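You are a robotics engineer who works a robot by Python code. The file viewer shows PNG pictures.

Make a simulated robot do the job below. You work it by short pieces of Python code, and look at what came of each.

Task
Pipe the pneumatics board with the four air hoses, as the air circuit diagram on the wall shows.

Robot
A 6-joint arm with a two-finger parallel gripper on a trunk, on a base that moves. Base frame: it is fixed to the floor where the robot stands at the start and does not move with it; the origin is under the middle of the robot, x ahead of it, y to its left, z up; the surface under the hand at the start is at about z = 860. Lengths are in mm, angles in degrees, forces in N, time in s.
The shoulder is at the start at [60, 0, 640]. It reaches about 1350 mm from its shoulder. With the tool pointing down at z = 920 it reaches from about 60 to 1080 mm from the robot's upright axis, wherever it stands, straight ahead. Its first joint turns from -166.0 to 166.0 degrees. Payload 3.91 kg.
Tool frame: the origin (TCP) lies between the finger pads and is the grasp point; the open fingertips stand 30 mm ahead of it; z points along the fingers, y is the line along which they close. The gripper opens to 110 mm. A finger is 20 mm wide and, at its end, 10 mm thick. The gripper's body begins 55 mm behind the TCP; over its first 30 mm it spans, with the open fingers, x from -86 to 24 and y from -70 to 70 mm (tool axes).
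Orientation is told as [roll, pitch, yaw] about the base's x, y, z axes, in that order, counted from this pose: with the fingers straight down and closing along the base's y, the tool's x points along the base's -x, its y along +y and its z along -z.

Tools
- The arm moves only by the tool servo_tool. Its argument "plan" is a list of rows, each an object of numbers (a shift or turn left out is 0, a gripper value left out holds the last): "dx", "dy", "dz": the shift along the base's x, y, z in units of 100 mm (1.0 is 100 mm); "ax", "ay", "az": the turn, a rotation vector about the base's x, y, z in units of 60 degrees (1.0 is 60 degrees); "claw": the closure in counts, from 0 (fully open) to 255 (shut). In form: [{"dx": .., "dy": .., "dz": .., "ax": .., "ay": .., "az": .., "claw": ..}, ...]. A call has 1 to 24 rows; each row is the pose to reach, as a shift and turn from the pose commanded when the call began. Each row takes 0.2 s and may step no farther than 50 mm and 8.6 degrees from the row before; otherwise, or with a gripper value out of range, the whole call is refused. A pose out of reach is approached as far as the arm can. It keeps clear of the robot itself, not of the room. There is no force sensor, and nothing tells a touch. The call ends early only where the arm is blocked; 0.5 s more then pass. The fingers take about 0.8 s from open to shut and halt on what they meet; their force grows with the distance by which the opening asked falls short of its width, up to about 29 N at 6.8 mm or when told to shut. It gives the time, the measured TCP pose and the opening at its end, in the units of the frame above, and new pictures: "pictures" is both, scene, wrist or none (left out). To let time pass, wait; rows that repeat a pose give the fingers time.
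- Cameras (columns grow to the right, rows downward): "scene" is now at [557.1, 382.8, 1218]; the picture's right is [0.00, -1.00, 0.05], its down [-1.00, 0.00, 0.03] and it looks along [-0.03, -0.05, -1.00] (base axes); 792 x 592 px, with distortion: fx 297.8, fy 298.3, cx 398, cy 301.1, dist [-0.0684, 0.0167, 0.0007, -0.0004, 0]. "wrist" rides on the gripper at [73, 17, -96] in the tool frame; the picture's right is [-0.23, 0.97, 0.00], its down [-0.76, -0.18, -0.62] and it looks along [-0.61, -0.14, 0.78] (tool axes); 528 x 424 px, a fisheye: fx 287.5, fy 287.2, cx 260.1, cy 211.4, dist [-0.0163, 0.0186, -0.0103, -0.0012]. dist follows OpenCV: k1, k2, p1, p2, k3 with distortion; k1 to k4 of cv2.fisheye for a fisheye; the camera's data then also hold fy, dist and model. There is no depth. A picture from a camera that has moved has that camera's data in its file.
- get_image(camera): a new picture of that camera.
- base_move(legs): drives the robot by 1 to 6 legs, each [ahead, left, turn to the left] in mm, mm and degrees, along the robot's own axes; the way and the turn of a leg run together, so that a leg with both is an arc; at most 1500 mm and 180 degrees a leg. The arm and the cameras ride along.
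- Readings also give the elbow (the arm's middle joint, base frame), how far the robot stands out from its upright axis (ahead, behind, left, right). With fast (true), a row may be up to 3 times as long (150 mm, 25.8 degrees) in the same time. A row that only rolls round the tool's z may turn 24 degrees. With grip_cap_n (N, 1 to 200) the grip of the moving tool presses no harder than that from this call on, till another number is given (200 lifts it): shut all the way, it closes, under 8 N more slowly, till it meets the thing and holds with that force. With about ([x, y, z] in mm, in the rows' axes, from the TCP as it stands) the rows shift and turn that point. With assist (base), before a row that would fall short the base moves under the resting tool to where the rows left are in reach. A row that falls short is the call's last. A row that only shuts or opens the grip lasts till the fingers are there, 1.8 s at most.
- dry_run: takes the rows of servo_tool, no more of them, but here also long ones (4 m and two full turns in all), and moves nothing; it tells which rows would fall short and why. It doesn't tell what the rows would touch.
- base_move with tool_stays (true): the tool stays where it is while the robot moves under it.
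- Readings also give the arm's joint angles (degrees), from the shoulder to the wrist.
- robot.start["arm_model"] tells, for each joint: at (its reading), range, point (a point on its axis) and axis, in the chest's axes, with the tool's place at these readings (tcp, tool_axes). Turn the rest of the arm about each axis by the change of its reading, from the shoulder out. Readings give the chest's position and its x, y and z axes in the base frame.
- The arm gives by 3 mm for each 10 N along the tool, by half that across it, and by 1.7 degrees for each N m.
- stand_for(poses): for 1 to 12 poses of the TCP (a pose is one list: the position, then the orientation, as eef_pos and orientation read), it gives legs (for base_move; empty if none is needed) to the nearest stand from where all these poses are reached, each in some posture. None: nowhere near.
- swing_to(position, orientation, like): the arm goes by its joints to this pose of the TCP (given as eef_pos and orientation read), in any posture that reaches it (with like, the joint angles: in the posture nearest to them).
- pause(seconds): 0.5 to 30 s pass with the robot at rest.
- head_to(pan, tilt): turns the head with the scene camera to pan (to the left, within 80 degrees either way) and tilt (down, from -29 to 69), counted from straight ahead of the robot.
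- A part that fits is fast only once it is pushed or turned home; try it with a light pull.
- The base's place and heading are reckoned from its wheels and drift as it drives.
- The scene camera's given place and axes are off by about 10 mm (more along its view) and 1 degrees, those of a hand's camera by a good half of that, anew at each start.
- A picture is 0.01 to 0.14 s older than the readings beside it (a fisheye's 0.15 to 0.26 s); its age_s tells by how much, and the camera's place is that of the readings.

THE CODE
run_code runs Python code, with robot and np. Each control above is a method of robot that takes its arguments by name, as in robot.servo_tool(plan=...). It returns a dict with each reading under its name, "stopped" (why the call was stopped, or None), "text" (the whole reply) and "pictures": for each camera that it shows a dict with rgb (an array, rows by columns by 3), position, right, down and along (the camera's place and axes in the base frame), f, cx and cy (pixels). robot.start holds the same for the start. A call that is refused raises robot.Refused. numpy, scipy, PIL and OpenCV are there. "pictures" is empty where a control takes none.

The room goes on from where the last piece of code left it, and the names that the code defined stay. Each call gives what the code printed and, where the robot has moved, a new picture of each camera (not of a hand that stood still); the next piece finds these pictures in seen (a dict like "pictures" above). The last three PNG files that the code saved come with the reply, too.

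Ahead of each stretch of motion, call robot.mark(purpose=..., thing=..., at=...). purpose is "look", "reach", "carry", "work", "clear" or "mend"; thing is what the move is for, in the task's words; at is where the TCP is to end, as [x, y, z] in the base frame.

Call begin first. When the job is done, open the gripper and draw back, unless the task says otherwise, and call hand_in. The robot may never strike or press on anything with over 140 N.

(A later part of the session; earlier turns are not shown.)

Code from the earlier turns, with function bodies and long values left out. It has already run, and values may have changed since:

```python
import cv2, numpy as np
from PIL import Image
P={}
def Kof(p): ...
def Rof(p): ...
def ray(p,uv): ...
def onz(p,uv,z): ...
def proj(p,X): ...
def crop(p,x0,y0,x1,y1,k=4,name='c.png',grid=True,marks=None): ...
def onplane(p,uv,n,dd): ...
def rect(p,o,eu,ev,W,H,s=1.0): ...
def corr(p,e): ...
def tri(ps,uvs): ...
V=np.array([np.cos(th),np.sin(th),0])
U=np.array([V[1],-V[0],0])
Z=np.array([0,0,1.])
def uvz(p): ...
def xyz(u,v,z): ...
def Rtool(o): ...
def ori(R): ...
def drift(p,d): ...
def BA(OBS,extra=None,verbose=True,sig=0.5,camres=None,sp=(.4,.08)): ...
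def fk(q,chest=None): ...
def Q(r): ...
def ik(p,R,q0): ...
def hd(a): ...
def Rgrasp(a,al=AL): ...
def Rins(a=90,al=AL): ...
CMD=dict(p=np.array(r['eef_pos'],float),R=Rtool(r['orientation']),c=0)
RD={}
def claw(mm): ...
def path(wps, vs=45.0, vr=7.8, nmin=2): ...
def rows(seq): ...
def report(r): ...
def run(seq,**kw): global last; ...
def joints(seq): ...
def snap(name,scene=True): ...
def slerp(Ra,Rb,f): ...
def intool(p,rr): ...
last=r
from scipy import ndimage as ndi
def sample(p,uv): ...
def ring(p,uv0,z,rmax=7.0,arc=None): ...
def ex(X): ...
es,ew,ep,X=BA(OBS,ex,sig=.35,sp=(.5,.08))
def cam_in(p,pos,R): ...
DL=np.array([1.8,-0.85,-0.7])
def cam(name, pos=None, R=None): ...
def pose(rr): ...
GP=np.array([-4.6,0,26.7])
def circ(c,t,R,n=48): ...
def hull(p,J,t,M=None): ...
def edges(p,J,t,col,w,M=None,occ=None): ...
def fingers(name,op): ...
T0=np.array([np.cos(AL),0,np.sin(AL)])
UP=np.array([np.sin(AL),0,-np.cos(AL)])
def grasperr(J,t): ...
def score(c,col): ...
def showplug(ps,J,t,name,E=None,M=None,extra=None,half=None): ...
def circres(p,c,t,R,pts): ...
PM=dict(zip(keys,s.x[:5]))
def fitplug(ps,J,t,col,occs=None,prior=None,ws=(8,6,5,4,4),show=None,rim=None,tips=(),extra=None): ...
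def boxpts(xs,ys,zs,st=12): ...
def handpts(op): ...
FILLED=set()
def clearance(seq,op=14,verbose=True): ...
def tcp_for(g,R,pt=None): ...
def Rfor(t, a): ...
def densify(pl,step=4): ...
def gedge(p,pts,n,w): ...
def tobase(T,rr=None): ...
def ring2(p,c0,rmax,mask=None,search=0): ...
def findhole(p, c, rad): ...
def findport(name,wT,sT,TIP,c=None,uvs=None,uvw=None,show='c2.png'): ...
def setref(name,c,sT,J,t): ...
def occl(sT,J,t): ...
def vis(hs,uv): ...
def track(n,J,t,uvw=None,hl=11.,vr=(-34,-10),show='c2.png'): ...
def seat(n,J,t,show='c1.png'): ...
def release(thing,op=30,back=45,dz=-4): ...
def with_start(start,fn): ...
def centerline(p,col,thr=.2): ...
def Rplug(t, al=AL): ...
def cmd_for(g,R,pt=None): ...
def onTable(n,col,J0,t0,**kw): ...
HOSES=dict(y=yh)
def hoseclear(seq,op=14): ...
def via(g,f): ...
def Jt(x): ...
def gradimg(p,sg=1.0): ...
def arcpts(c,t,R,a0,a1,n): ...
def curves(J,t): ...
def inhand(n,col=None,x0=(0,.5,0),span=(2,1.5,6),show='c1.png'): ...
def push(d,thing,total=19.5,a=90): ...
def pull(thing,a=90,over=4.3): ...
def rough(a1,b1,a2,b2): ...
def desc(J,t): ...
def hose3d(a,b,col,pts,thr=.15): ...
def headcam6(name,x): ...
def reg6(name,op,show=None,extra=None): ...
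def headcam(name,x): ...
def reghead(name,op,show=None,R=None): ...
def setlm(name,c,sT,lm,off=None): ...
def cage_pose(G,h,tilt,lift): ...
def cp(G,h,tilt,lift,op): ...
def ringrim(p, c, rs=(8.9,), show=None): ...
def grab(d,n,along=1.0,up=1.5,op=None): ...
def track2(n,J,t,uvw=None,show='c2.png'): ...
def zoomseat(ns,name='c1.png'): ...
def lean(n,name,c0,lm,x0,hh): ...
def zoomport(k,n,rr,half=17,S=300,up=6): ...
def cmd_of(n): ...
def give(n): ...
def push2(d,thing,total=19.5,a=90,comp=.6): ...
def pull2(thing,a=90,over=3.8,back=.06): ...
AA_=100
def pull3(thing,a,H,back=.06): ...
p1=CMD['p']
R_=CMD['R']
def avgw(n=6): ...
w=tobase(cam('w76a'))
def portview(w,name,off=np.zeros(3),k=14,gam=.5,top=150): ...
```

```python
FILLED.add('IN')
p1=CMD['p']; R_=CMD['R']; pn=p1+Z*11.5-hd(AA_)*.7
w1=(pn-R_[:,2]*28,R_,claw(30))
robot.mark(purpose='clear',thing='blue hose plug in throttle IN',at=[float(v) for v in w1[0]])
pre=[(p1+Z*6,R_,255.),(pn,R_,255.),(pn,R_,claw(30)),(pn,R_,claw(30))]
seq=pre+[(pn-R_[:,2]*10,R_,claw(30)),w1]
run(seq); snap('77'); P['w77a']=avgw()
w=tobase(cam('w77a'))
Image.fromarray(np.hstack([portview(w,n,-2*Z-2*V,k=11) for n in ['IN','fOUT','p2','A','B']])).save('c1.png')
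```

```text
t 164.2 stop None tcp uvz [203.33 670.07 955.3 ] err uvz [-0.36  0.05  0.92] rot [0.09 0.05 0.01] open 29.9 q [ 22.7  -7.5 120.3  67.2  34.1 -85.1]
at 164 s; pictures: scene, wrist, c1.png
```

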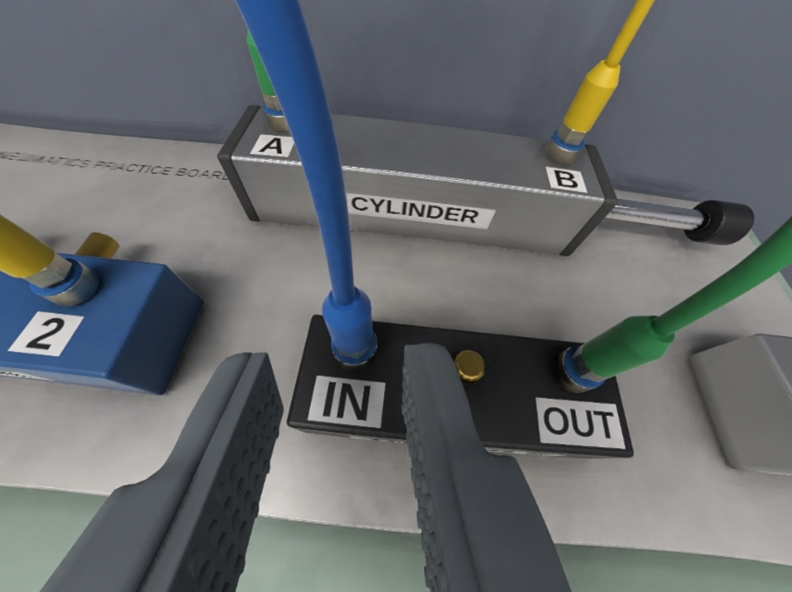

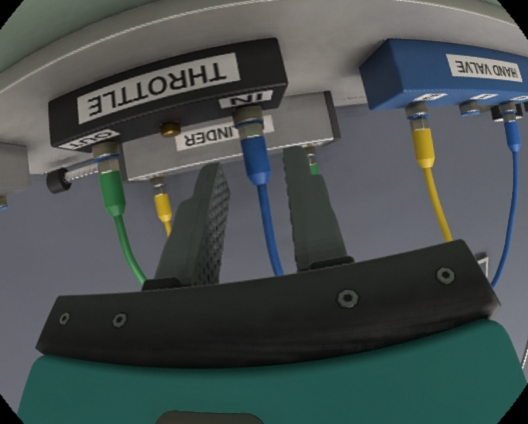

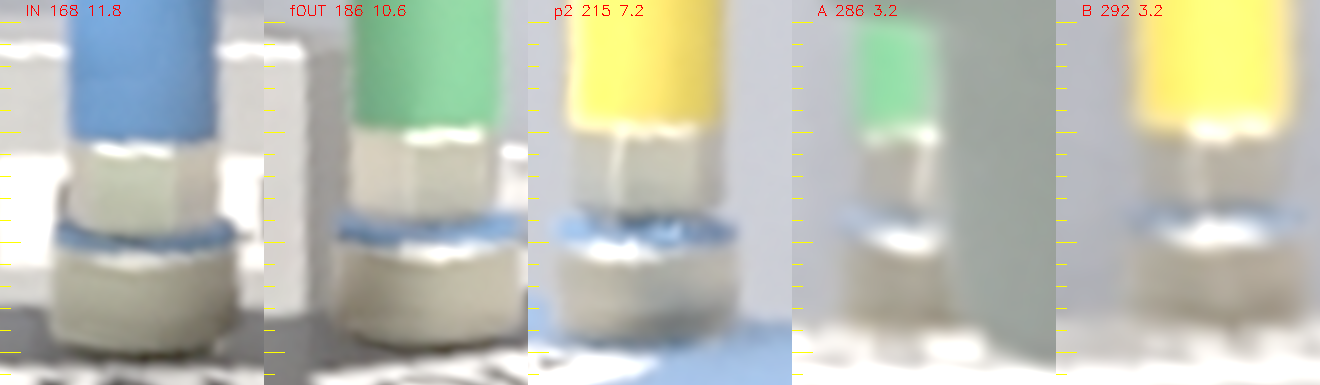

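```python
print(PM)
def seatprof(k,name,rr=None,off=None,plot=None):
    w=tobase(cam(k),rr or RD[k.rstrip('a')]); c=X[name]+(-2*Z-2*V if off is None else off)
    def frame(c):
        h=(c-w['position'])*[1,1,0]; h/=np.linalg.norm(h); return h,np.cross(h,Z)
    h,r=frame(c); sat=lambda s:(s.max(-1)-s.min(-1))
    xs=np.arange(-14,14,.1); pts=c+xs[:,None,None]*r+np.arange(10,15,.5)[None,:,None]*Z
    pr=sat(sample(w,proj(w,pts.reshape(-1,3))).reshape(len(xs),-1,3)).mean(1); m=pr>(pr.max()*.35+np.percentile(pr,10)*.65)
    lab,nl=ndi.label(m); l=lab[np.argmin(np.abs(xs)+1e3*(~m))]; x0=xs[lab==l].mean(); wd=(lab==l).sum()*.1; c=c+x0*r; h,r=frame(c)
    def cyl(R,zs,amax=50):
        aa=np.radians(np.arange(-amax,amax+1,4)); e=-np.cos(aa)[:,None]*h+np.sin(aa)[:,None]*r
        return sample(w,proj(w,(c+R*e[None]+zs[:,None,None]*Z).reshape(-1,3))).reshape(len(zs),len(aa),3)
    zs=np.arange(-16,34,.05); A=cyl(8.7,zs); B=cyl(6.5,zs)
    bl=(A[...,2]-A[...,0]).mean(1); sb=sat(B).mean(1); lu=A.mean((1,2))
    if plot is not None:
        plot[0].plot(zs,bl,label=k+name); plot[1].plot(zs,sb); plot[2].plot(zs,lu)
    # junction
    hi=sb[(zs>11)&(zs<14)].mean(); lo=sb[(zs>3)&(zs<5.5)].mean(); mm=(zs>5)&(zs<12); zj=zs[mm][0]+((sb[mm]-lo)/(hi-lo)<.5).sum()*.05
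    mm=(zs>-5)&(zs<3); i=np.flatnonzero(mm)[bl[mm].argmax()]; lo=bl[(zs>-7.5)&(zs<-5)].mean(); k_=i
    while bl[k_]>(bl[i]+lo)/2: k_-=1
    el=np.degrees(np.arctan2((w['position']-c)[2],np.linalg.norm((c-w['position'])[:2])))
    print('%5s %5s dist %.0f el %5.1f width %.1f  junction %.2f ring peak %.2f low edge %.2f | J-peak %.2f J-low %.2f'%(k,name,np.linalg.norm(c-w['position']),el,wd,zj,zs[i],zs[k_],zj-zs[i],zj-zs[k_]))
for k,n in [('w73','IN'),('w74','IN'),('w75','IN'),('w76a','IN'),('w77a','IN'),('w29','fOUT'),('w30','fOUT'),('w72','fOUT'),('w73','fOUT'),('w76a','fOUT'),('w77a','fOUT'),('w46','p2'),('w47','p2'),('w65','p2'),('w67','p2'),('w72','p2'),('w76a','p2'),('w77a','p2'),('w36','A'),('w37','A'),('w46','A'),('w65','A'),('w76a','A'),('w14','B'),('w15','B'),('w29','B'),('w36','B'),('w76a','B'),('w77a','B'),('w65','p4'),('w67','p4'),('w77a','p4')]:
    try: seatprof(k,n)
    except Exception as e: print(k,n,e)
```

```text
{'R': np.float64(6.891856161364526), 'Lb': np.float64(20.34337110436181), 'Lk': np.float64(26.289121096242038), 'Rk': np.float64(4.175018802353793), 'Lt': np.float64(17.15986047112773)}
  w73    IN dist 141 el   7.3 width 12.2  junction 9.80 ring peak 1.30 low edge 0.50 | J-peak 8.50 J-low 9.30
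  w74    IN dist 143 el   8.3 width 12.3  junction 8.10 ring peak -0.50 low edge -1.40 | J-peak 8.60 J-low 9.50
  w75    IN dist 142 el   9.1 width 12.5  junction 9.85 ring peak 0.50 low edge -0.40 | J-peak 9.35 J-low 10.25
 w76a    IN dist 142 el   6.8 width 12.1  junction 8.70 ring peak 0.15 low edge -0.70 | J-peak 8.55 J-low 9.40
 w77a    IN dist 168 el  11.8 width 13.2  junction 10.30 ring peak 1.55 low edge 0.60 | J-peak 8.75 J-low 9.70
  w29  fOUT dist 143 el   4.2 width 12.5  junction 8.60 ring peak -0.15 low edge -1.05 | J-peak 8.75 J-low 9.65
  w30  fOUT dist 141 el   5.3 width 12.0  junction 7.80 ring peak -0.75 low edge -1.65 | J-peak 8.55 J-low 9.45
  w72  fOUT dist 166 el  11.4 width 13.3  junction 6.60 ring peak -2.55 low edge -3.65 | J-peak 9.15 J-low 10.25
  w73  fOUT dist 164 el   6.3 width 13.1  junction 10.55 ring peak 1.75 low edge 0.80 | J-peak 8.80 J-low 9.75
 w76a  fOUT dist 165 el   5.9 width 13.2  junction 9.45 ring peak 0.45 low edge -0.55 | J-peak 9.00 J-low 10.00
 w77a  fOUT dist 186 el  10.6 width 13.5  junction 10.95 ring peak 2.30 low edge 1.15 | J-peak 8.65 J-low 9.80
  w46    p2 dist 143 el   3.2 width 12.6  junction 6.80 ring peak -1.30 low edge -2.15 | J-peak 8.10 J-low 8.95
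  w47    p2 dist 143 el   5.6 width 12.9  junction 8.60 ring peak 0.40 low edge -0.40 | J-peak 8.20 J-low 9.00
  w65    p2 dist 224 el   0.6 width 17.2  junction 7.95 ring peak -1.40 low edge -2.65 | J-peak 9.35 J-low 10.60
  w67    p2 dist 225 el   2.1 width 14.0  junction 9.35 ring peak 0.05 low edge -1.20 | J-peak 9.30 J-low 10.55
  w72    p2 dist 195 el   7.6 width 13.1  junction 6.20 ring peak -3.10 low edge -4.25 | J-peak 9.30 J-low 10.45
 w76a    p2 dist 194 el   2.8 width 13.1  junction 9.40 ring peak 0.10 low edge -0.95 | J-peak 9.30 J-low 10.35
 w77a    p2 dist 215 el   7.2 width 13.4  junction 10.80 ring peak 1.70 low edge 0.60 | J-peak 9.10 J-low 10.20
  w36     A dist 140 el   6.5 width 12.5  junction 7.25 ring peak -1.25 low edge -2.15 | J-peak 8.50 J-low 9.40
  w37     A dist 141 el   7.6 width 12.8  junction 7.75 ring peak -0.75 low edge -1.65 | J-peak 8.50 J-low 9.40
  w46     A dist 264 el  -0.6 width 9.2  junction 10.50 ring peak -5.00 low edge -5.00 | J-peak 15.50 J-low 15.50
  w65     A dist 334 el  -1.5 width 13.2  junction 8.50 ring peak -0.50 low edge -2.40 | J-peak 9.00 J-low 10.90
 w76a     A dist 263 el  -0.3 width 13.3  junction 9.70 ring peak 0.75 low edge -0.60 | J-peak 8.95 J-low 10.30
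  w14     B dist 144 el   3.2 width 11.5  junction 6.45 ring peak -1.60 low edge -2.50 | J-peak 8.05 J-low 8.95
  w15     B dist 143 el   4.5 width 11.0  junction 6.95 ring peak -1.30 low edge -2.10 | J-peak 8.25 J-low 9.05
  w29     B dist 258 el  -1.7 width 9.8  junction 10.15 ring peak -4.50 low edge -5.40 | J-peak 14.65 J-low 15.55
  w36     B dist 283 el   3.2 width 12.4  junction 8.20 ring peak -0.30 low edge -1.85 | J-peak 8.50 J-low 10.05
 w76a     B dist 271 el  -0.3 width 13.7  junction 9.20 ring peak 0.80 low edge -0.65 | J-peak 8.40 J-low 9.85
 w77a     B dist 292 el   3.2 width 13.9  junction 10.50 ring peak 2.50 low edge 1.00 | J-peak 8.00 J-low 9.50
  w65    p4 dist 140 el   1.0 width 12.8  junction 6.20 ring peak -2.10 low edge -2.95 | J-peak 8.30 J-low 9.15
  w67    p4 dist 141 el   3.3 width 13.0  junction 8.35 ring peak -0.40 low edge -1.20 | J-peak 8.75 J-low 9.55
 w77a    p4 dist 293 el   5.3 width 13.7  junction 10.00 ring peak 1.65 low edge 0.55 | J-peak 8.35 J-low 9.45
at 164 s; pictures: none, as the robot has not moved
```

```python
for k in ['w50','w51','w52','w53','w54','w55','w56','w57','w58','w59','w60','w62','w63','w64','w65','w66','w67','w71','w72','w73','w74','w75','w76','w77']:
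    try: seatprof(k,'p2')
    except Exception as e: print(k,e)
for k in ['w34','w35','w36','w37','w44','w45','w46','w47','w71','w72','w73','w74','w75','w76','w77']:
    try: seatprof(k,'fOUT')
    except Exception as e: print(k,e)
ims=[]
for k in ['w46','w47','w52','w65','w73']:
    ims.append(portview(tobase(cam(k),RD[k]),'p2',-2*Z-2*V,k=11))
Image.fromarray(np.hstack(ims)).save('c1.png')
```

```text
w50    p2 dist 224 el  13.6 width 13.0  junction 8.45 ring peak -0.50 low edge -1.80 | J-peak 8.95 J-low 10.25
  w51    p2 dist 227 el   6.5 width 13.4  junction 8.95 ring peak -0.05 low edge -1.25 | J-peak 9.00 J-low 10.20
  w52    p2 dist 225 el   2.1 width 14.6  junction 8.10 ring peak -1.30 low edge -2.60 | J-peak 9.40 J-low 10.70
  w53    p2 dist 224 el  -0.3 width 17.9  junction 9.65 ring peak 0.30 low edge -0.90 | J-peak 9.35 J-low 10.55
  w54    p2 dist 223 el   1.3 width 16.6  junction 9.55 ring peak 0.25 low edge -1.00 | J-peak 9.30 J-low 10.55
  w55    p2 dist 223 el  -1.9 width 17.6  junction 8.50 ring peak -0.65 low edge -1.95 | J-peak 9.15 J-low 10.45
  w56    p2 dist 224 el  -0.1 width 17.4  junction 10.30 ring peak 1.05 low edge -0.05 | J-peak 9.25 J-low 10.35
  w57    p2 dist 225 el   4.4 width 13.4  junction 8.65 ring peak -0.65 low edge -1.80 | J-peak 9.30 J-low 10.45
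  w58    p2 dist 222 el   5.1 width 13.3  junction 9.50 ring peak 0.45 low edge -0.70 | J-peak 9.05 J-low 10.20
  w59    p2 dist 225 el   3.6 width 13.4  junction 8.55 ring peak -0.70 low edge -1.90 | J-peak 9.25 J-low 10.45
  w60    p2 dist 225 el   3.1 width 13.5  junction 8.65 ring peak -0.60 low edge -1.80 | J-peak 9.25 J-low 10.45
  w62    p2 dist 223 el   5.9 width 13.4  junction 7.05 ring peak -1.85 low edge -3.15 | J-peak 8.90 J-low 10.20
  w63    p2 dist 225 el   3.7 width 13.4  junction 8.35 ring peak -0.85 low edge -2.05 | J-peak 9.20 J-low 10.40
  w64    p2 dist 225 el   3.7 width 13.4  junction 8.35 ring peak -0.85 low edge -2.05 | J-peak 9.20 J-low 10.40
  w65    p2 dist 224 el   0.6 width 17.2  junction 7.95 ring peak -1.40 low edge -2.65 | J-peak 9.35 J-low 10.60
  w66    p2 dist 225 el   2.0 width 14.6  junction 9.30 ring peak -0.05 low edge -1.20 | J-peak 9.35 J-low 10.50
  w67    p2 dist 225 el   2.1 width 14.0  junction 9.35 ring peak 0.05 low edge -1.20 | J-peak 9.30 J-low 10.55
  w71    p2 dist 197 el  15.7 width 13.1  junction 8.80 ring peak -0.05 low edge -1.25 | J-peak 8.85 J-low 10.05
  w72    p2 dist 195 el   7.6 width 13.1  junction 6.20 ring peak -3.10 low edge -4.25 | J-peak 9.30 J-low 10.45
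  w73    p2 dist 193 el   3.2 width 13.1  junction 10.15 ring peak 0.90 low edge -0.15 | J-peak 9.25 J-low 10.30
  w74    p2 dist 195 el   3.9 width 13.2  junction 8.25 ring peak -1.15 low edge -2.25 | J-peak 9.40 J-low 10.50
  w75    p2 dist 193 el   4.5 width 13.2  junction 9.45 ring peak 0.25 low edge -0.75 | J-peak 9.20 J-low 10.20
  w76    p2 dist 194 el   2.8 width 13.1  junction 9.40 ring peak 0.10 low edge -0.95 | J-peak 9.30 J-low 10.35
  w77    p2 dist 215 el   7.2 width 13.4  junction 10.80 ring peak 1.70 low edge 0.60 | J-peak 9.10 J-low 10.20
  w34  fOUT dist 284 el  15.4 width 11.8  junction 9.35 ring peak 0.50 low edge -1.20 | J-peak 8.85 J-low 10.55
  w35  fOUT dist 282 el  10.2 width 12.4  junction 8.65 ring peak -0.45 low edge -2.10 | J-peak 9.10 J-low 10.75
  w36  fOUT dist 279 el   7.0 width 13.1  junction 9.05 ring peak -0.20 low edge -1.75 | J-peak 9.25 J-low 10.80
  w37  fOUT dist 280 el   7.5 width 12.3  junction 9.05 ring peak -0.30 low edge -1.85 | J-peak 9.35 J-low 10.90
  w44  fOUT dist 306 el  11.0 width 12.5  junction 10.10 ring peak 1.55 low edge -0.10 | J-peak 8.55 J-low 10.20
  w45  fOUT dist 307 el   5.9 width 12.5  junction 8.85 ring peak -0.55 low edge -2.30 | J-peak 9.40 J-low 11.15
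  w46  fOUT dist 307 el   2.8 width 12.7  junction 9.65 ring peak 0.40 low edge -1.30 | J-peak 9.25 J-low 10.95
  w47  fOUT dist 307 el   4.0 width 12.7  junction 9.60 ring peak 0.55 low edge -1.10 | J-peak 9.05 J-low 10.70
  w71  fOUT dist 171 el  20.7 width 12.4  junction 8.90 ring peak 0.30 low edge -1.00 | J-peak 8.60 J-low 9.90
  w72  fOUT dist 166 el  11.4 width 13.3  junction 6.60 ring peak -2.55 low edge -3.65 | J-peak 9.15 J-low 10.25
  w73  fOUT dist 164 el   6.3 width 13.1  junction 10.55 ring peak 1.75 low edge 0.80 | J-peak 8.80 J-low 9.75
  w74  fOUT dist 164 el   7.2 width 13.1  junction 9.25 ring peak 0.30 low edge -0.75 | J-peak 8.95 J-low 10.00
  w75  fOUT dist 164 el   7.8 width 13.3  junction 9.85 ring peak 0.85 low edge -0.15 | J-peak 9.00 J-low 10.00
  w76  fOUT dist 165 el   5.9 width 13.2  junction 9.45 ring peak 0.45 low edge -0.50 | J-peak 9.00 J-low 9.95
  w77  fOUT dist 186 el  10.6 width 13.4  junction 11.00 ring peak 2.30 low edge 1.15 | J-peak 8.70 J-low 9.85
at 164 s; pictures: c1.png
```

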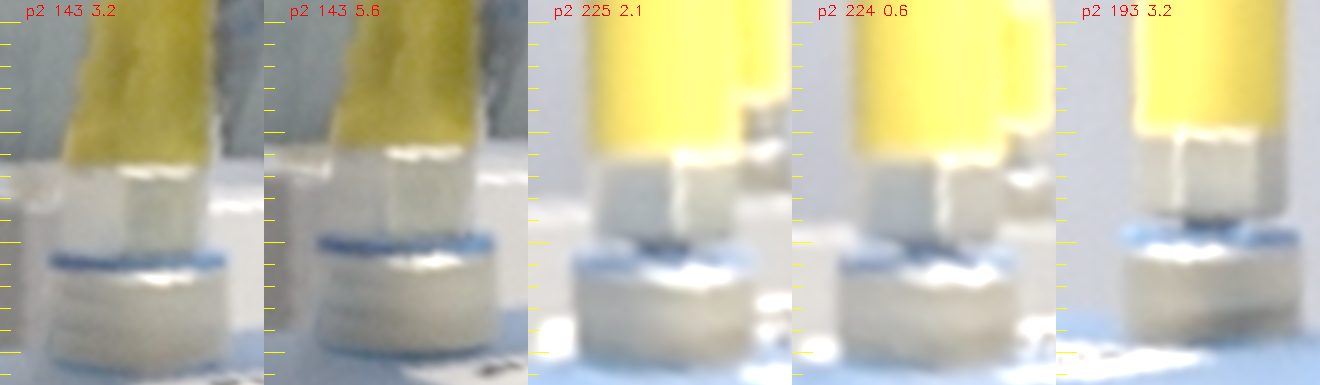

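```python
sT=reghead('s77',last['opening']); wT=cam('w77a'); s,w=tobase(sT),tobase(wT)
print('cams',uvz(s['position']),uvz(w['position']))
print(hose3d(w,s,'b',[(264,200),(268,225),(274,250),(278,268)]))
for uv in [(516,160),(517,200),(512,240),(503,270),(496,287)]:
    r=ray(w,uv)[0]; print('blue left',uv,[np.round(uvz(w['position']+r*((vv-w['position']@V)/(r@V)))).tolist() for vv in (700,723,745)])
for uv in [(429,175),(436,205),(447,238)]:
    r=ray(w,uv)[0]; print('yellow',uv,[np.round(uvz(w['position']+r*((vv-w['position']@V)/(r@V)))).tolist() for vv in (724,735,750)])
for a in (100,106,112):
    Ri=Rins(a,np.radians(29)); pi_=X['p2']+Z*19-Ri@(GP+DL); print(' ins',a,ik(pi_,Ri,Q(last)).round()); clearance([(pi_,Ri,0)],30)
    H=handpts(14); hp=uvz(pi_+(H['head']+DL)@Ri.T); print('head box',hp.min(0).round(),hp.max(0).round(), 'front part',hp[hp[:,1]>690].max(0).round(),hp[hp[:,1]>690].min(0).round())
```

```text
head s77 [ 1.34 -0.76 -1.1  -0.52] pred [ 1.41 -0.75 -0.98] n 88 med 0.25
cams [ 211.07  676.96 1012.83] [205.29 550.79 943.45]
[[[197.0, 716.0, 955.0], [197.0, 716.0, 955.0], [197.0, 716.0, 955.0]], [[198.0, 716.0, 970.0], [198.0, 716.0, 970.0], [198.0, 716.0, 970.0]], [[197.0, 716.0, 986.0], [197.0, 716.0, 986.0], [197.0, 717.0, 986.0]], [[197.0, 714.0, 996.0], [197.0, 714.0, 996.0], [197.0, 714.0, 996.0]]]
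blue left (516, 160) [[-1.0, 700.0, 958.0], [-33.0, 723.0, 961.0], [-63.0, 745.0, 963.0]]
blue left (517, 200) [[2.0, 700.0, 989.0], [-29.0, 723.0, 997.0], [-59.0, 745.0, 1003.0]]
blue left (512, 240) [[11.0, 700.0, 1020.0], [-19.0, 723.0, 1032.0], [-48.0, 745.0, 1043.0]]
blue left (503, 270) [[22.0, 700.0, 1042.0], [-6.0, 723.0, 1057.0], [-33.0, 745.0, 1072.0]]
blue left (496, 287) [[30.0, 700.0, 1054.0], [3.0, 723.0, 1071.0], [-23.0, 745.0, 1087.0]]
yellow (429, 175) [[78.0, 724.0, 960.0], [70.0, 735.0, 961.0], [59.0, 750.0, 962.0]]
yellow (436, 205) [[75.0, 724.0, 982.0], [66.0, 735.0, 985.0], [55.0, 750.0, 988.0]]
yellow (447, 238) [[66.0, 724.0, 1009.0], [57.0, 735.0, 1013.0], [45.0, 750.0, 1019.0]]
 ins 100 [  8.  -8. 123.  73.  21. -84.]
clear: finger-portp2 5@0, finger-valve 16@0, finger-portp1 23@0, wcam-table 38@0, finger-board 50@0, body-portIN 60@0, finger-table 61@0, body-valve 62@0
head box [  46.  589. 1010.] [ 139.  719. 1125.] front part [ 138.  719. 1061.] [  46.  690. 1017.]
 ins 106 [ 10.  -7. 122.  74.  28. -89.]
clear: finger-portp2 4@0, finger-valve 16@0, finger-portp1 24@0, wcam-table 38@0, finger-board 50@0, body-portIN 51@0, body-throttle 60@0, finger-table 61@0
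head box [  48.  589. 1010.] [ 146.  724. 1125.] front part [ 143.  724. 1061.] [  48.  690. 1014.]
 ins 112 [ 12.  -6. 121.  74.  35. -93.]
clear: finger-portp2 3@0, finger-valve 16@0, finger-portp1 25@0, wcam-table 38@0, body-portIN 41@0, finger-board 50@0, body-throttle 55@0, finger-portIN 58@0
head box [  50.  591. 1010.] [ 158.  730. 1125.] front part [ 147.  730. 1061.] [  50.  690. 1013.]
at 164 s; pictures: none, as the robot has not moved
```

```python
HOSES['b']=np.array([xyz(*a) for a in [(-29,725,953),(-28,723,997),(-19,722,1032),(3,718,1069),(50,712,1100),(105,706,1105),(160,706,1075),(190,711,1030),(197,714,996),(197,716,946)]])
HOSES['y']=np.array([xyz(*a) for a in [(80,726,953),(73,728,983),(60,735,1013),(62,750,1060),(150,790,1110),(285,832,1040),(290,832,964)]])
AA_=106; Rp=Rins(AA_,np.radians(29)); gp=X['p2']+Z*(8.5-10.5+21)+xyz(0,-1.5,-2)
gp=X['p2']+xyz(0,-1.5,-2)+Z*(9+10.5)
pg=tcp_for(gp,Rp,GP+1.5*T0+3*UP)+1.0*V-1.0*Z
ps=pg-Rp[:,2]*26
mid=(CMD['p']+ps)/2-V*14+Z*4
seq=path([(mid,slerp(CMD['R'],Rp,.5)),(ps,Rp,claw(28))],vs=30)
joints(seq); clearance(seq,30); hoseclear(seq,30); print(np.round([uvz(s_[0]) for s_ in seq]))
robot.mark(purpose='mend',thing='yellow hose plug standing proud in valve port 2',at=[float(v) for v in ps])
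run(seq); snap('78')
```

```text
rows 5 qmin [ 12. -10. 121.  67.  30. -87.] qmax [ 21.  -8. 123.  72.  34. -85.] max step [3. 2. 1. 2. 1. 1.]
clear: finger-portp2 9@4, finger-portIN 10@0, finger-valve 28@4, finger-throttle 31@0, finger-portp1 39@4, wcam-table 50@4, finger-board 58@0, finger-portfOUT 63@0
hoses: head-b 18@2, finger-b 19@0, finger-y 21@4, head-y 51@4, head-g 52@0, body-b 58@3
[[190. 665. 957.]
 [159. 660. 960.]
 [128. 669. 961.]
 [102. 679. 960.]
 [ 92. 683. 959.]]
t 165.8 stop None tcp uvz [ 91.37 681.71 959.  ] err uvz [-0.37 -1.38 -0.21] rot [ 0.25 -0.13  0.19] open 28.9 q [ 12.   -9.7 122.8  72.2  30.  -87.2]
at 166 s; pictures: scene, wrist
```

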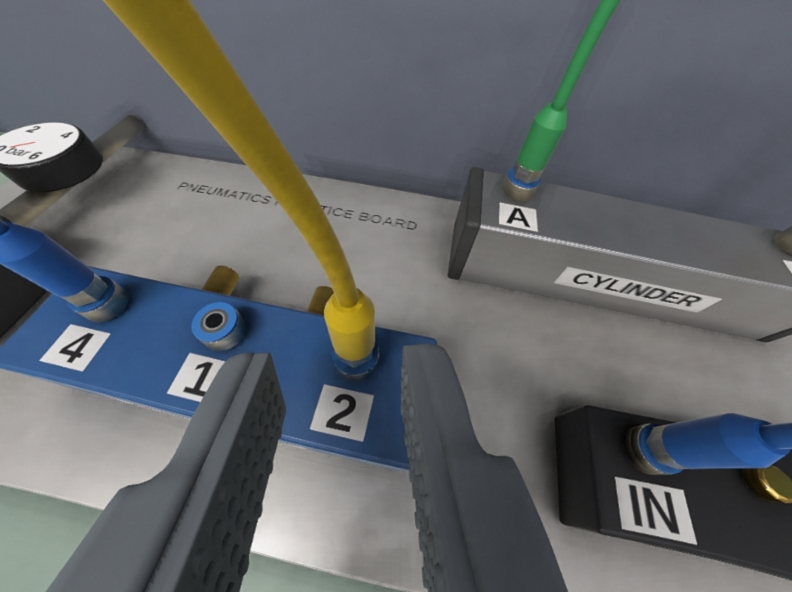

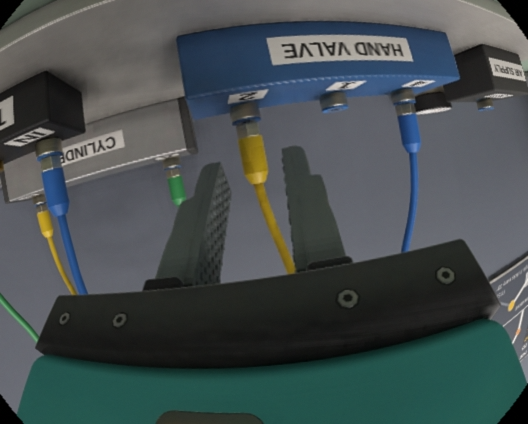

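```python
J,t,d=onTable('78','y',X['p2']+xyz(0,-1.5,7.5),-Z,ws=(10,8,6,5,4))
P['w78a']=avgw()
for n in ['IN','p2','p4','A']: seatprof('w78a',n)
w=tobase(cam('w78a'))
Image.fromarray(np.hstack([portview(w,n,-2*Z-2*V,k=11) for n in ['IN','p2','p4','A','p1']])).save('c2.png')
```

```text
head s78 [ 1.11 -0.69 -1.19 -0.35] pred [ 1.35 -0.64 -0.98] n 87 med 0.28
fit y J [ 7.96 -1.62 54.81] t [0.886, 0.011, 0.463] n [86, 82] med 0.22
plug from grasp point: along 14.44, y -1.73, up -18.51; yaw 0.6 pitch 2.4
in base: J [ 81.95 723.46 924.39] t [ -0.06  -1.3  -57.29]
 w78a    IN dist 179 el  10.4 width 13.2  junction 7.45 ring peak -0.65 low edge -1.75 | J-peak 8.10 J-low 9.20
 w78a    p2 dist 164 el   8.8 width 13.3  junction 8.20 ring peak -1.10 low edge -2.15 | J-peak 9.30 J-low 10.35
 w78a    p4 dist 211 el   6.8 width 13.5  junction 7.25 ring peak -1.25 low edge -2.40 | J-peak 8.50 J-low 9.65
 w78a     A dist 268 el   3.0 width 13.3  junction 8.10 ring peak -0.80 low edge -2.25 | J-peak 8.90 J-low 10.35
at 166 s; pictures: c1.png, c2.png
```

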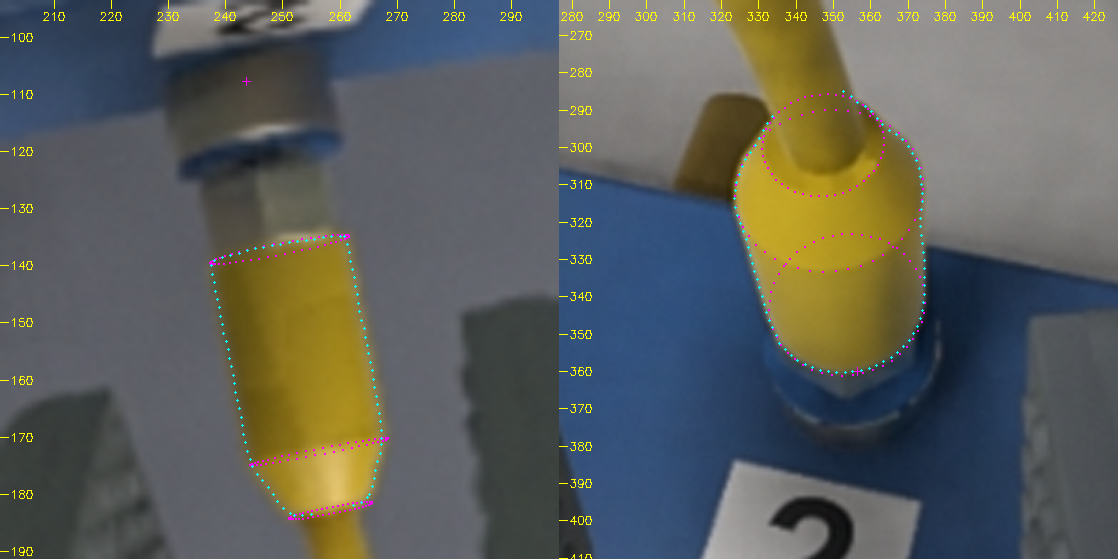

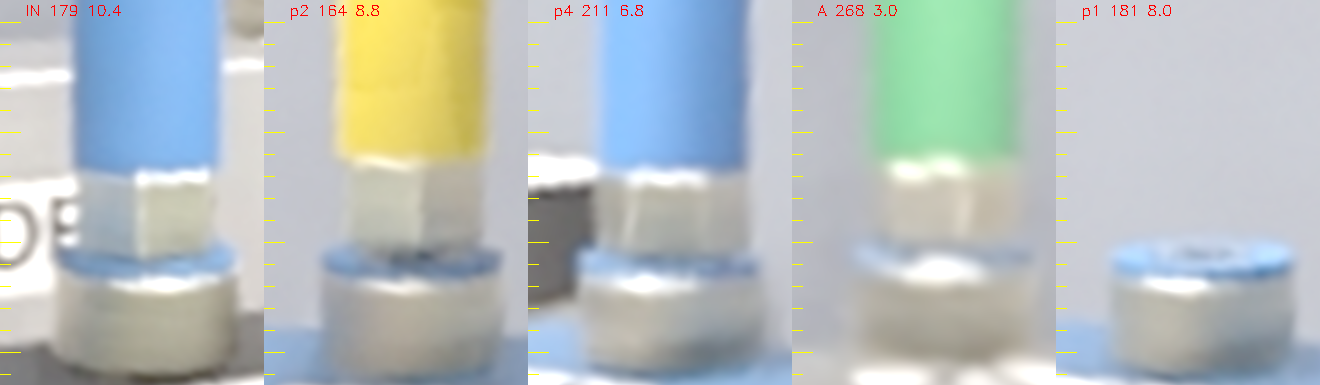

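```python
R_=CMD['R']; pa=CMD['p']+R_@(d-1.5*T0-3*UP)
robot.mark(purpose='mend',thing='yellow hose plug in valve port 2 (press home)',at=[float(v) for v in pa-Z*1])
seq=path([(pa,R_,claw(22))],vs=11)+[(pa,R_,claw(22)),(pa,R_,255.),(pa,R_,255.)]+[(pa-Z*h+hd(AA_)*h*.05,R_,255.) for h in (3.5,7,9.5,11)]
run(seq); snap('79'); print(give('79')); zoomseat(['46','79']); seatprof('w79','p2')
```

```text
t 168.6 stop None tcp uvz [ 86.47 702.08 946.7 ] err uvz [-0.79 -2.91 11.06] rot [1.06 0.31 0.44] open 12.6 q [ 11.1  -7.2 122.4  77.8  28.9 -92.5]
[11.06 12.6  11.63  8.98  1.1   1.38  1.17  0.71]
  w79    p2 dist 141 el   4.4 width 12.2  junction 7.55 ring peak -0.40 low edge -1.30 | J-peak 7.95 J-low 8.85
at 169 s; pictures: scene, wrist, c1.png
```

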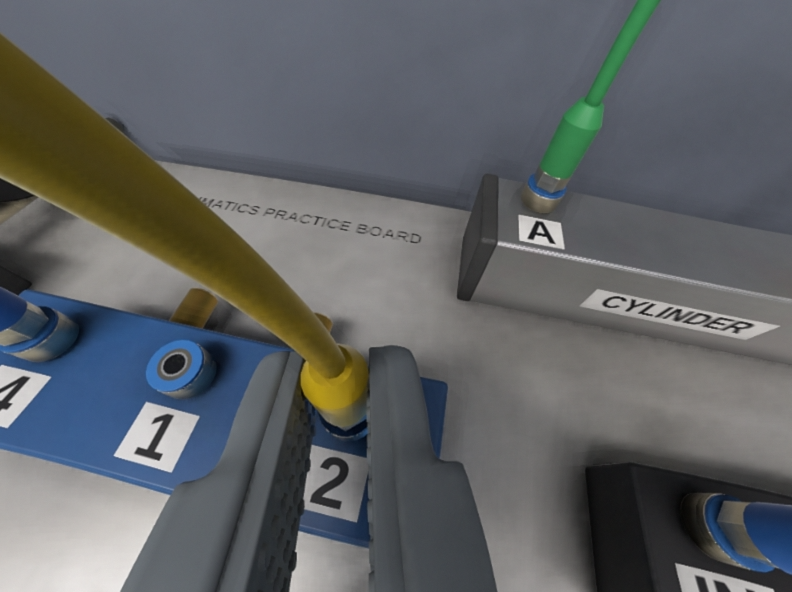

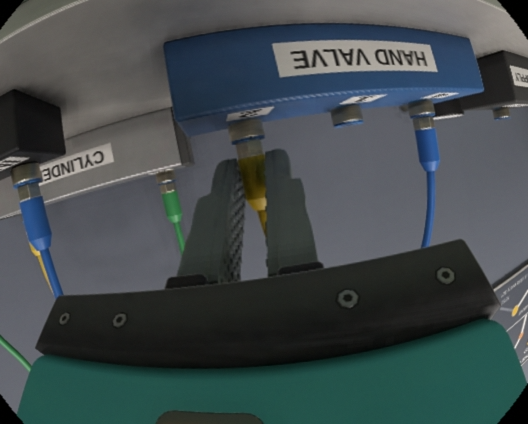

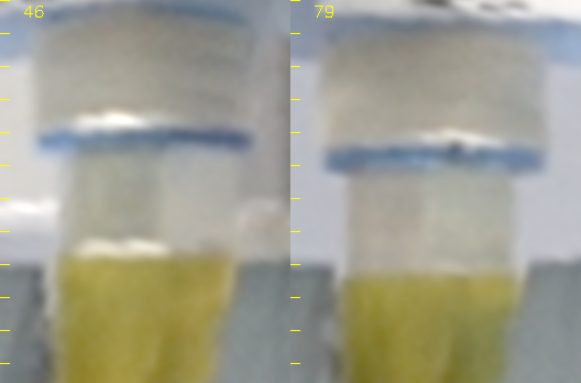

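```python
P['w79a']=avgw(8)
for n in ['IN','p2','p4','A']: seatprof('w79a',n)
w=tobase(cam('w79a'))
Image.fromarray(np.hstack([portview(w,n,-2*Z-2*V,k=11) for n in ['IN','p2','p4','A']])).save('c1.png')
p1=CMD['p']; R_=CMD['R']; pn=p1+Z*10-hd(AA_)*.6
w1=(pn-R_[:,2]*28,R_,claw(30))
robot.mark(purpose='clear',thing='yellow hose plug in valve port 2',at=[float(v) for v in w1[0]])
run([(p1+Z*5.5,R_,255.),(pn,R_,255.),(pn,R_,claw(30)),(pn,R_,claw(30)),(pn-R_[:,2]*10,R_,claw(30)),w1]); snap('80'); P['w80a']=avgw(8)
for n in ['IN','p2','p4','A']: seatprof('w80a',n)
w=tobase(cam('w80a'))
Image.fromarray(np.hstack([portview(w,n,-2*Z-2*V,k=11) for n in ['IN','p2','p4','A']])).save('c2.png')
```

```text
w79a    IN dist 162 el   6.4 width 13.2  junction 8.30 ring peak 0.05 low edge -0.95 | J-peak 8.25 J-low 9.25
 w79a    p2 dist 141 el   4.4 width 12.2  junction 7.55 ring peak -0.40 low edge -1.25 | J-peak 7.95 J-low 8.80
 w79a    p4 dist 191 el   3.3 width 13.6  junction 8.15 ring peak -0.35 low edge -1.40 | J-peak 8.50 J-low 9.55
 w79a     A dist 247 el   0.0 width 13.6  junction 9.05 ring peak 0.10 low edge -1.25 | J-peak 8.95 J-low 10.30
t 170.5 stop None tcp uvz [ 95.08 680.23 960.7 ] err uvz [ 0.91 -0.65  1.48] rot [ 0.14 -0.11 -0.13] open 29.7 q [ 12.5  -9.8 122.7  71.7  30.4 -86.8]
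 w80a    IN dist 179 el  11.0 width 13.0  junction 7.80 ring peak -0.20 low edge -1.30 | J-peak 8.00 J-low 9.10
 w80a    p2 dist 166 el   9.3 width 13.2  junction 7.35 ring peak -0.65 low edge -1.65 | J-peak 8.00 J-low 9.00
 w80a    p4 dist 214 el   7.2 width 13.4  junction 7.65 ring peak -0.70 low edge -1.85 | J-peak 8.35 J-low 9.50
 w80a     A dist 269 el   3.4 width 13.4  junction 8.25 ring peak -0.60 low edge -2.05 | J-peak 8.85 J-low 10.30
at 170 s; pictures: scene, wrist, c1.png, c2.png
```

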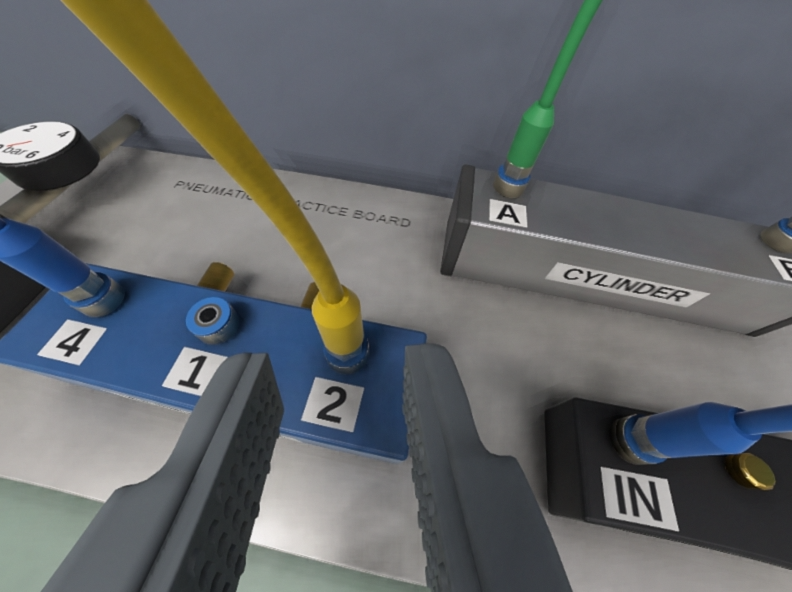

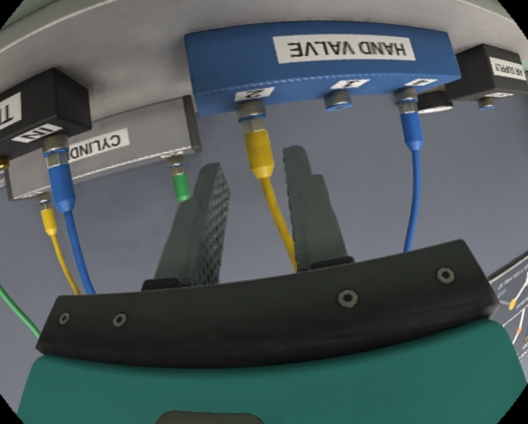

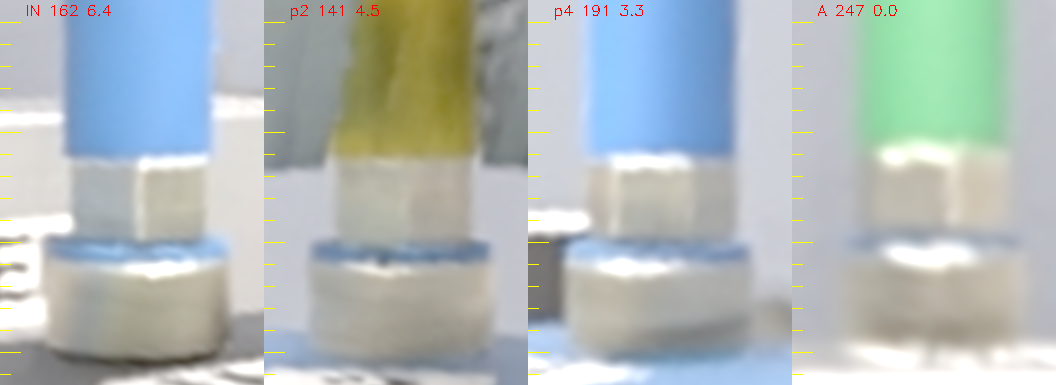

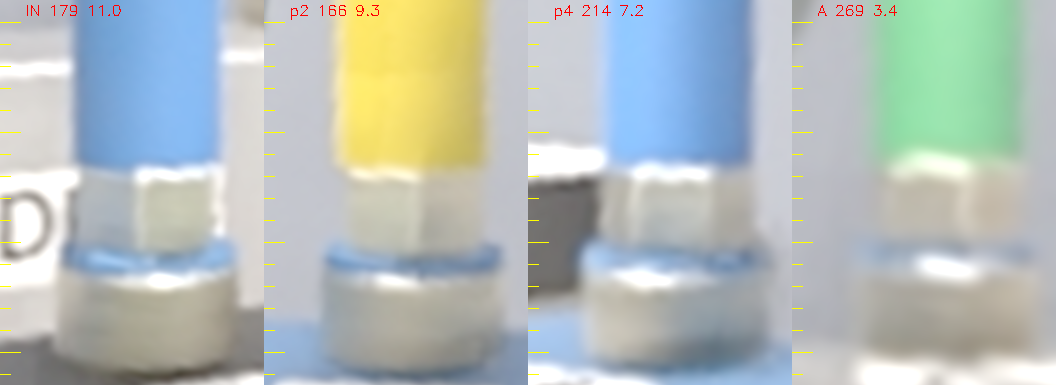

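```python
AA_=104; Rp=Rins(AA_,np.radians(28))
gp=X['fOUT']+xyz(.8,-2,-2.5)+Z*(9+10.5)
pg=tcp_for(gp,Rp,GP+1.5*T0+3*UP)+1.0*V-1.0*Z
ps=pg-Rp[:,2]*24
m1=CMD['p']+U*35-V*24+Z*3; m2=ps-U*45-V*16+Z*6
seq=path([(m1,slerp(CMD['R'],Rp,.2)),(m2,slerp(CMD['R'],Rp,.8)),(ps,Rp,claw(28))],vs=38)
joints(seq); clearance(seq,30); hoseclear(seq,30); print(np.round([uvz(s_[0]) for s_ in seq]))
robot.mark(purpose='mend',thing='green hose plug standing proud in throttle OUT',at=[float(v) for v in ps])
run(seq); snap('81')
J,t,d=onTable('81','g',X['fOUT']+xyz(.8,-2,7),-Z,ws=(10,8,6,5,4))
P['w81a']=avgw()
for n in ['fOUT','IN','B','A']: seatprof('w81a',n)
w=tobase(cam('w81a'))
Image.fromarray(np.hstack([portview(w,n,-2*Z-2*V,k=11) for n in ['fOUT','IN','B','A']])).save('c2.png')
```

```text
rows 7 qmin [ 14. -11. 116.  72.  31. -98.] qmax [ 32.  -1. 124.  74.  45. -87.] max step [4. 3. 2. 1. 4. 3.]
clear: finger-portfOUT 6@5, finger-portp2 22@0, finger-portIN 24@2, finger-throttle 26@6, finger-valve 29@0, wcam-table 38@6, finger-board 53@6, finger-clamp 58@6
hoses: finger-g 18@5, head-b 26@0, finger-y 31@0, finger-b 31@2, head-g 39@6, body-b 64@0
[[107. 670. 961.]
 [137. 654. 962.]
 [175. 649. 961.]
 [216. 653. 958.]
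 [255. 660. 955.]
 [284. 670. 951.]
 [295. 675. 950.]]
t 173.2 stop None tcp uvz [294.43 674.4  951.6 ] err uvz [-0.33 -0.25  1.81] rot [-0.05 -0.21  0.18] open 28.9 q [ 32.5  -1.4 115.8  73.8  45.8 -98.1]
head s81 [ 1.39 -0.7  -1.03 -0.55] pred [ 1.35 -0.67 -1.01] n 88 med 0.26
fit g J [ 8.46  0.84 52.41] t [0.887, 0.007, 0.461] n [76, 82] med 0.53
plug from grasp point: along 13.67, y 0.77, up -16.20; yaw 0.4 pitch 2.5
in base: J [284.56 713.97 918.2 ] t [ -0.03  -0.66 -57.3 ]
 w81a  fOUT dist 162 el   8.3 width 13.0  junction 9.70 ring peak 0.60 low edge -0.40 | J-peak 9.10 J-low 10.10
 w81a    IN dist 193 el   6.9 width 13.1  junction 8.80 ring peak 0.50 low edge -0.60 | J-peak 8.30 J-low 9.40
 w81a     B dist 274 el   1.1 width 13.6  junction 9.05 ring peak 0.75 low edge -0.70 | J-peak 8.30 J-low 9.75
 w81a     A dist 319 el   1.0 width 12.7  junction 9.45 ring peak 0.35 low edge -1.25 | J-peak 9.10 J-low 10.70
at 173 s; pictures: scene, wrist, c1.png, c2.png
```

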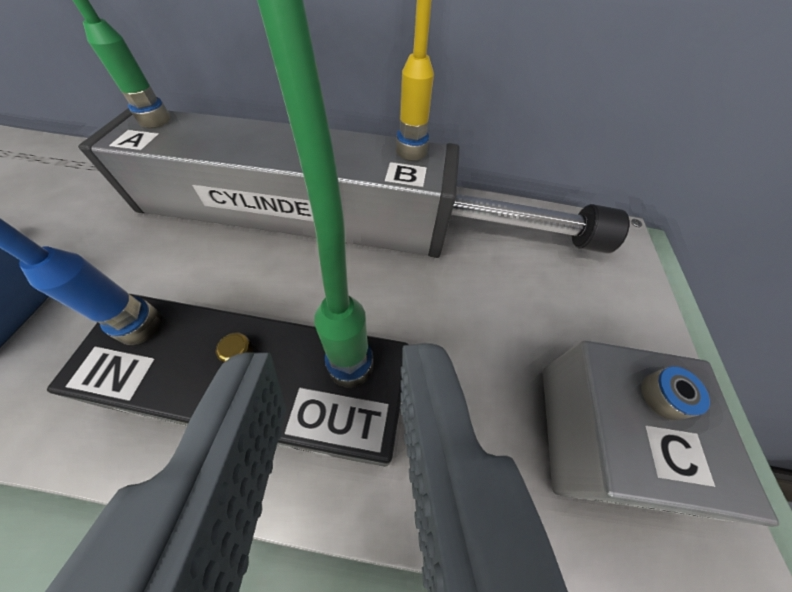

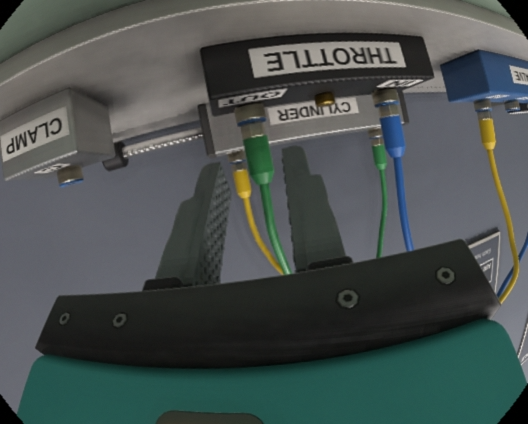

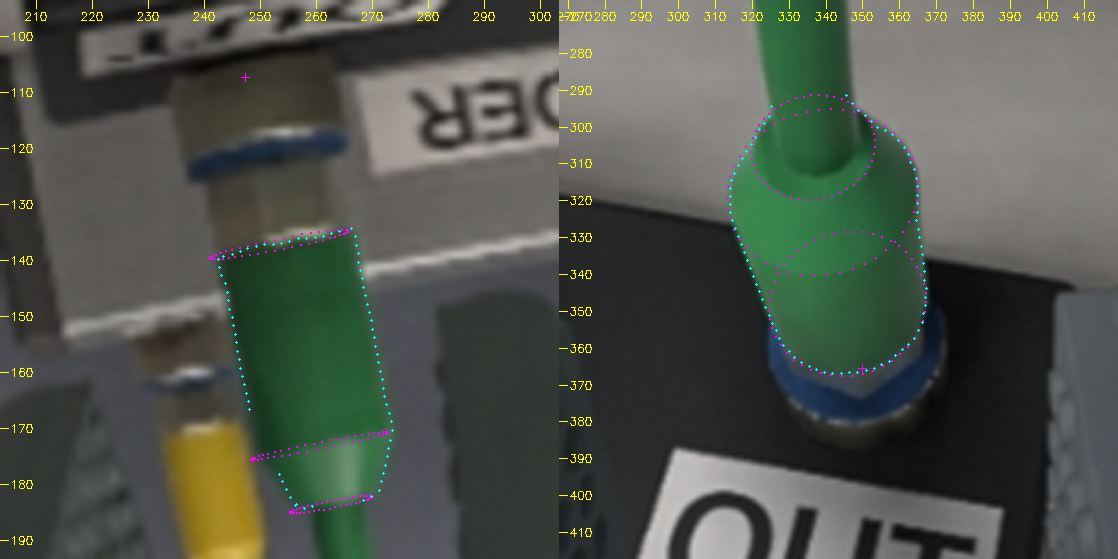

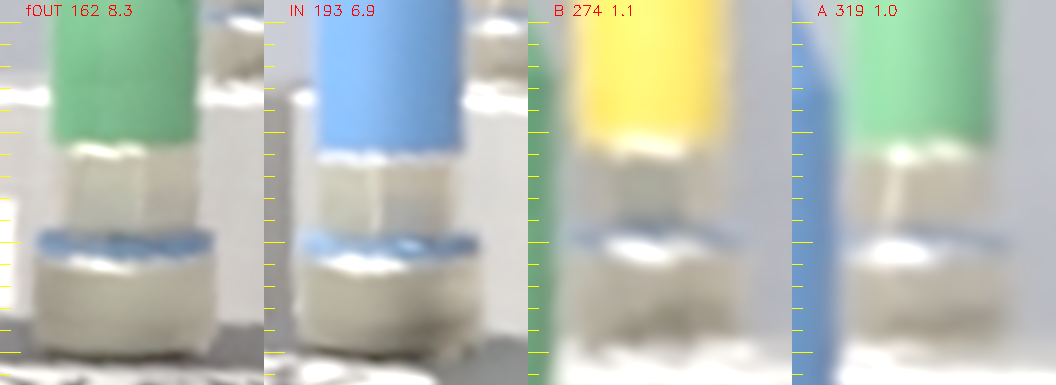

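```python
R_=CMD['R']; pa=CMD['p']+R_@(d-1.5*T0-3*UP)
robot.mark(purpose='mend',thing='green hose plug in throttle OUT (press home)',at=[float(v) for v in pa-Z*1])
seq=path([(pa,R_,claw(22))],vs=11)+[(pa,R_,claw(22)),(pa,R_,255.),(pa,R_,255.)]+[(pa-Z*h+hd(AA_)*h*.05,R_,255.) for h in (3.5,7,9.5,10.5)]
run(seq); snap('82'); print(give('82')); zoomseat(['29','82'])
P['w82a']=avgw(8)
for n in ['fOUT','IN','B','A']: seatprof('w82a',n)
w=tobase(cam('w82a'))
Image.fromarray(np.hstack([portview(w,n,-2*Z-2*V,k=11) for n in ['fOUT','IN','B','A']])).save('c2.png')
```

```text
t 176.0 stop None tcp uvz [289.61 693.34 938.4 ] err uvz [ 0.46 -0.67 10.61] rot [ 1.34  0.01 -0.08] open 13.1 q [  31.     0.2  116.1   77.9   44.1 -101.5]
[10.61 12.56 11.37 10.89  1.3   1.4   1.27  1.37]
 w82a  fOUT dist 140 el   3.0 width 12.9  junction 7.90 ring peak -0.70 low edge -1.55 | J-peak 8.60 J-low 9.45
 w82a    IN dist 173 el   2.4 width 13.2  junction 7.80 ring peak -0.85 low edge -1.80 | J-peak 8.65 J-low 9.60
 w82a     B dist 255 el  -2.4 width 9.7  junction 9.55 ring peak -5.00 low edge -5.00 | J-peak 14.55 J-low 14.55
 w82a     A dist 300 el  -2.1 width 13.0  junction 8.75 ring peak -0.40 low edge -2.05 | J-peak 9.15 J-low 10.80
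at 176 s; pictures: scene, wrist, c1.png, c2.png
```

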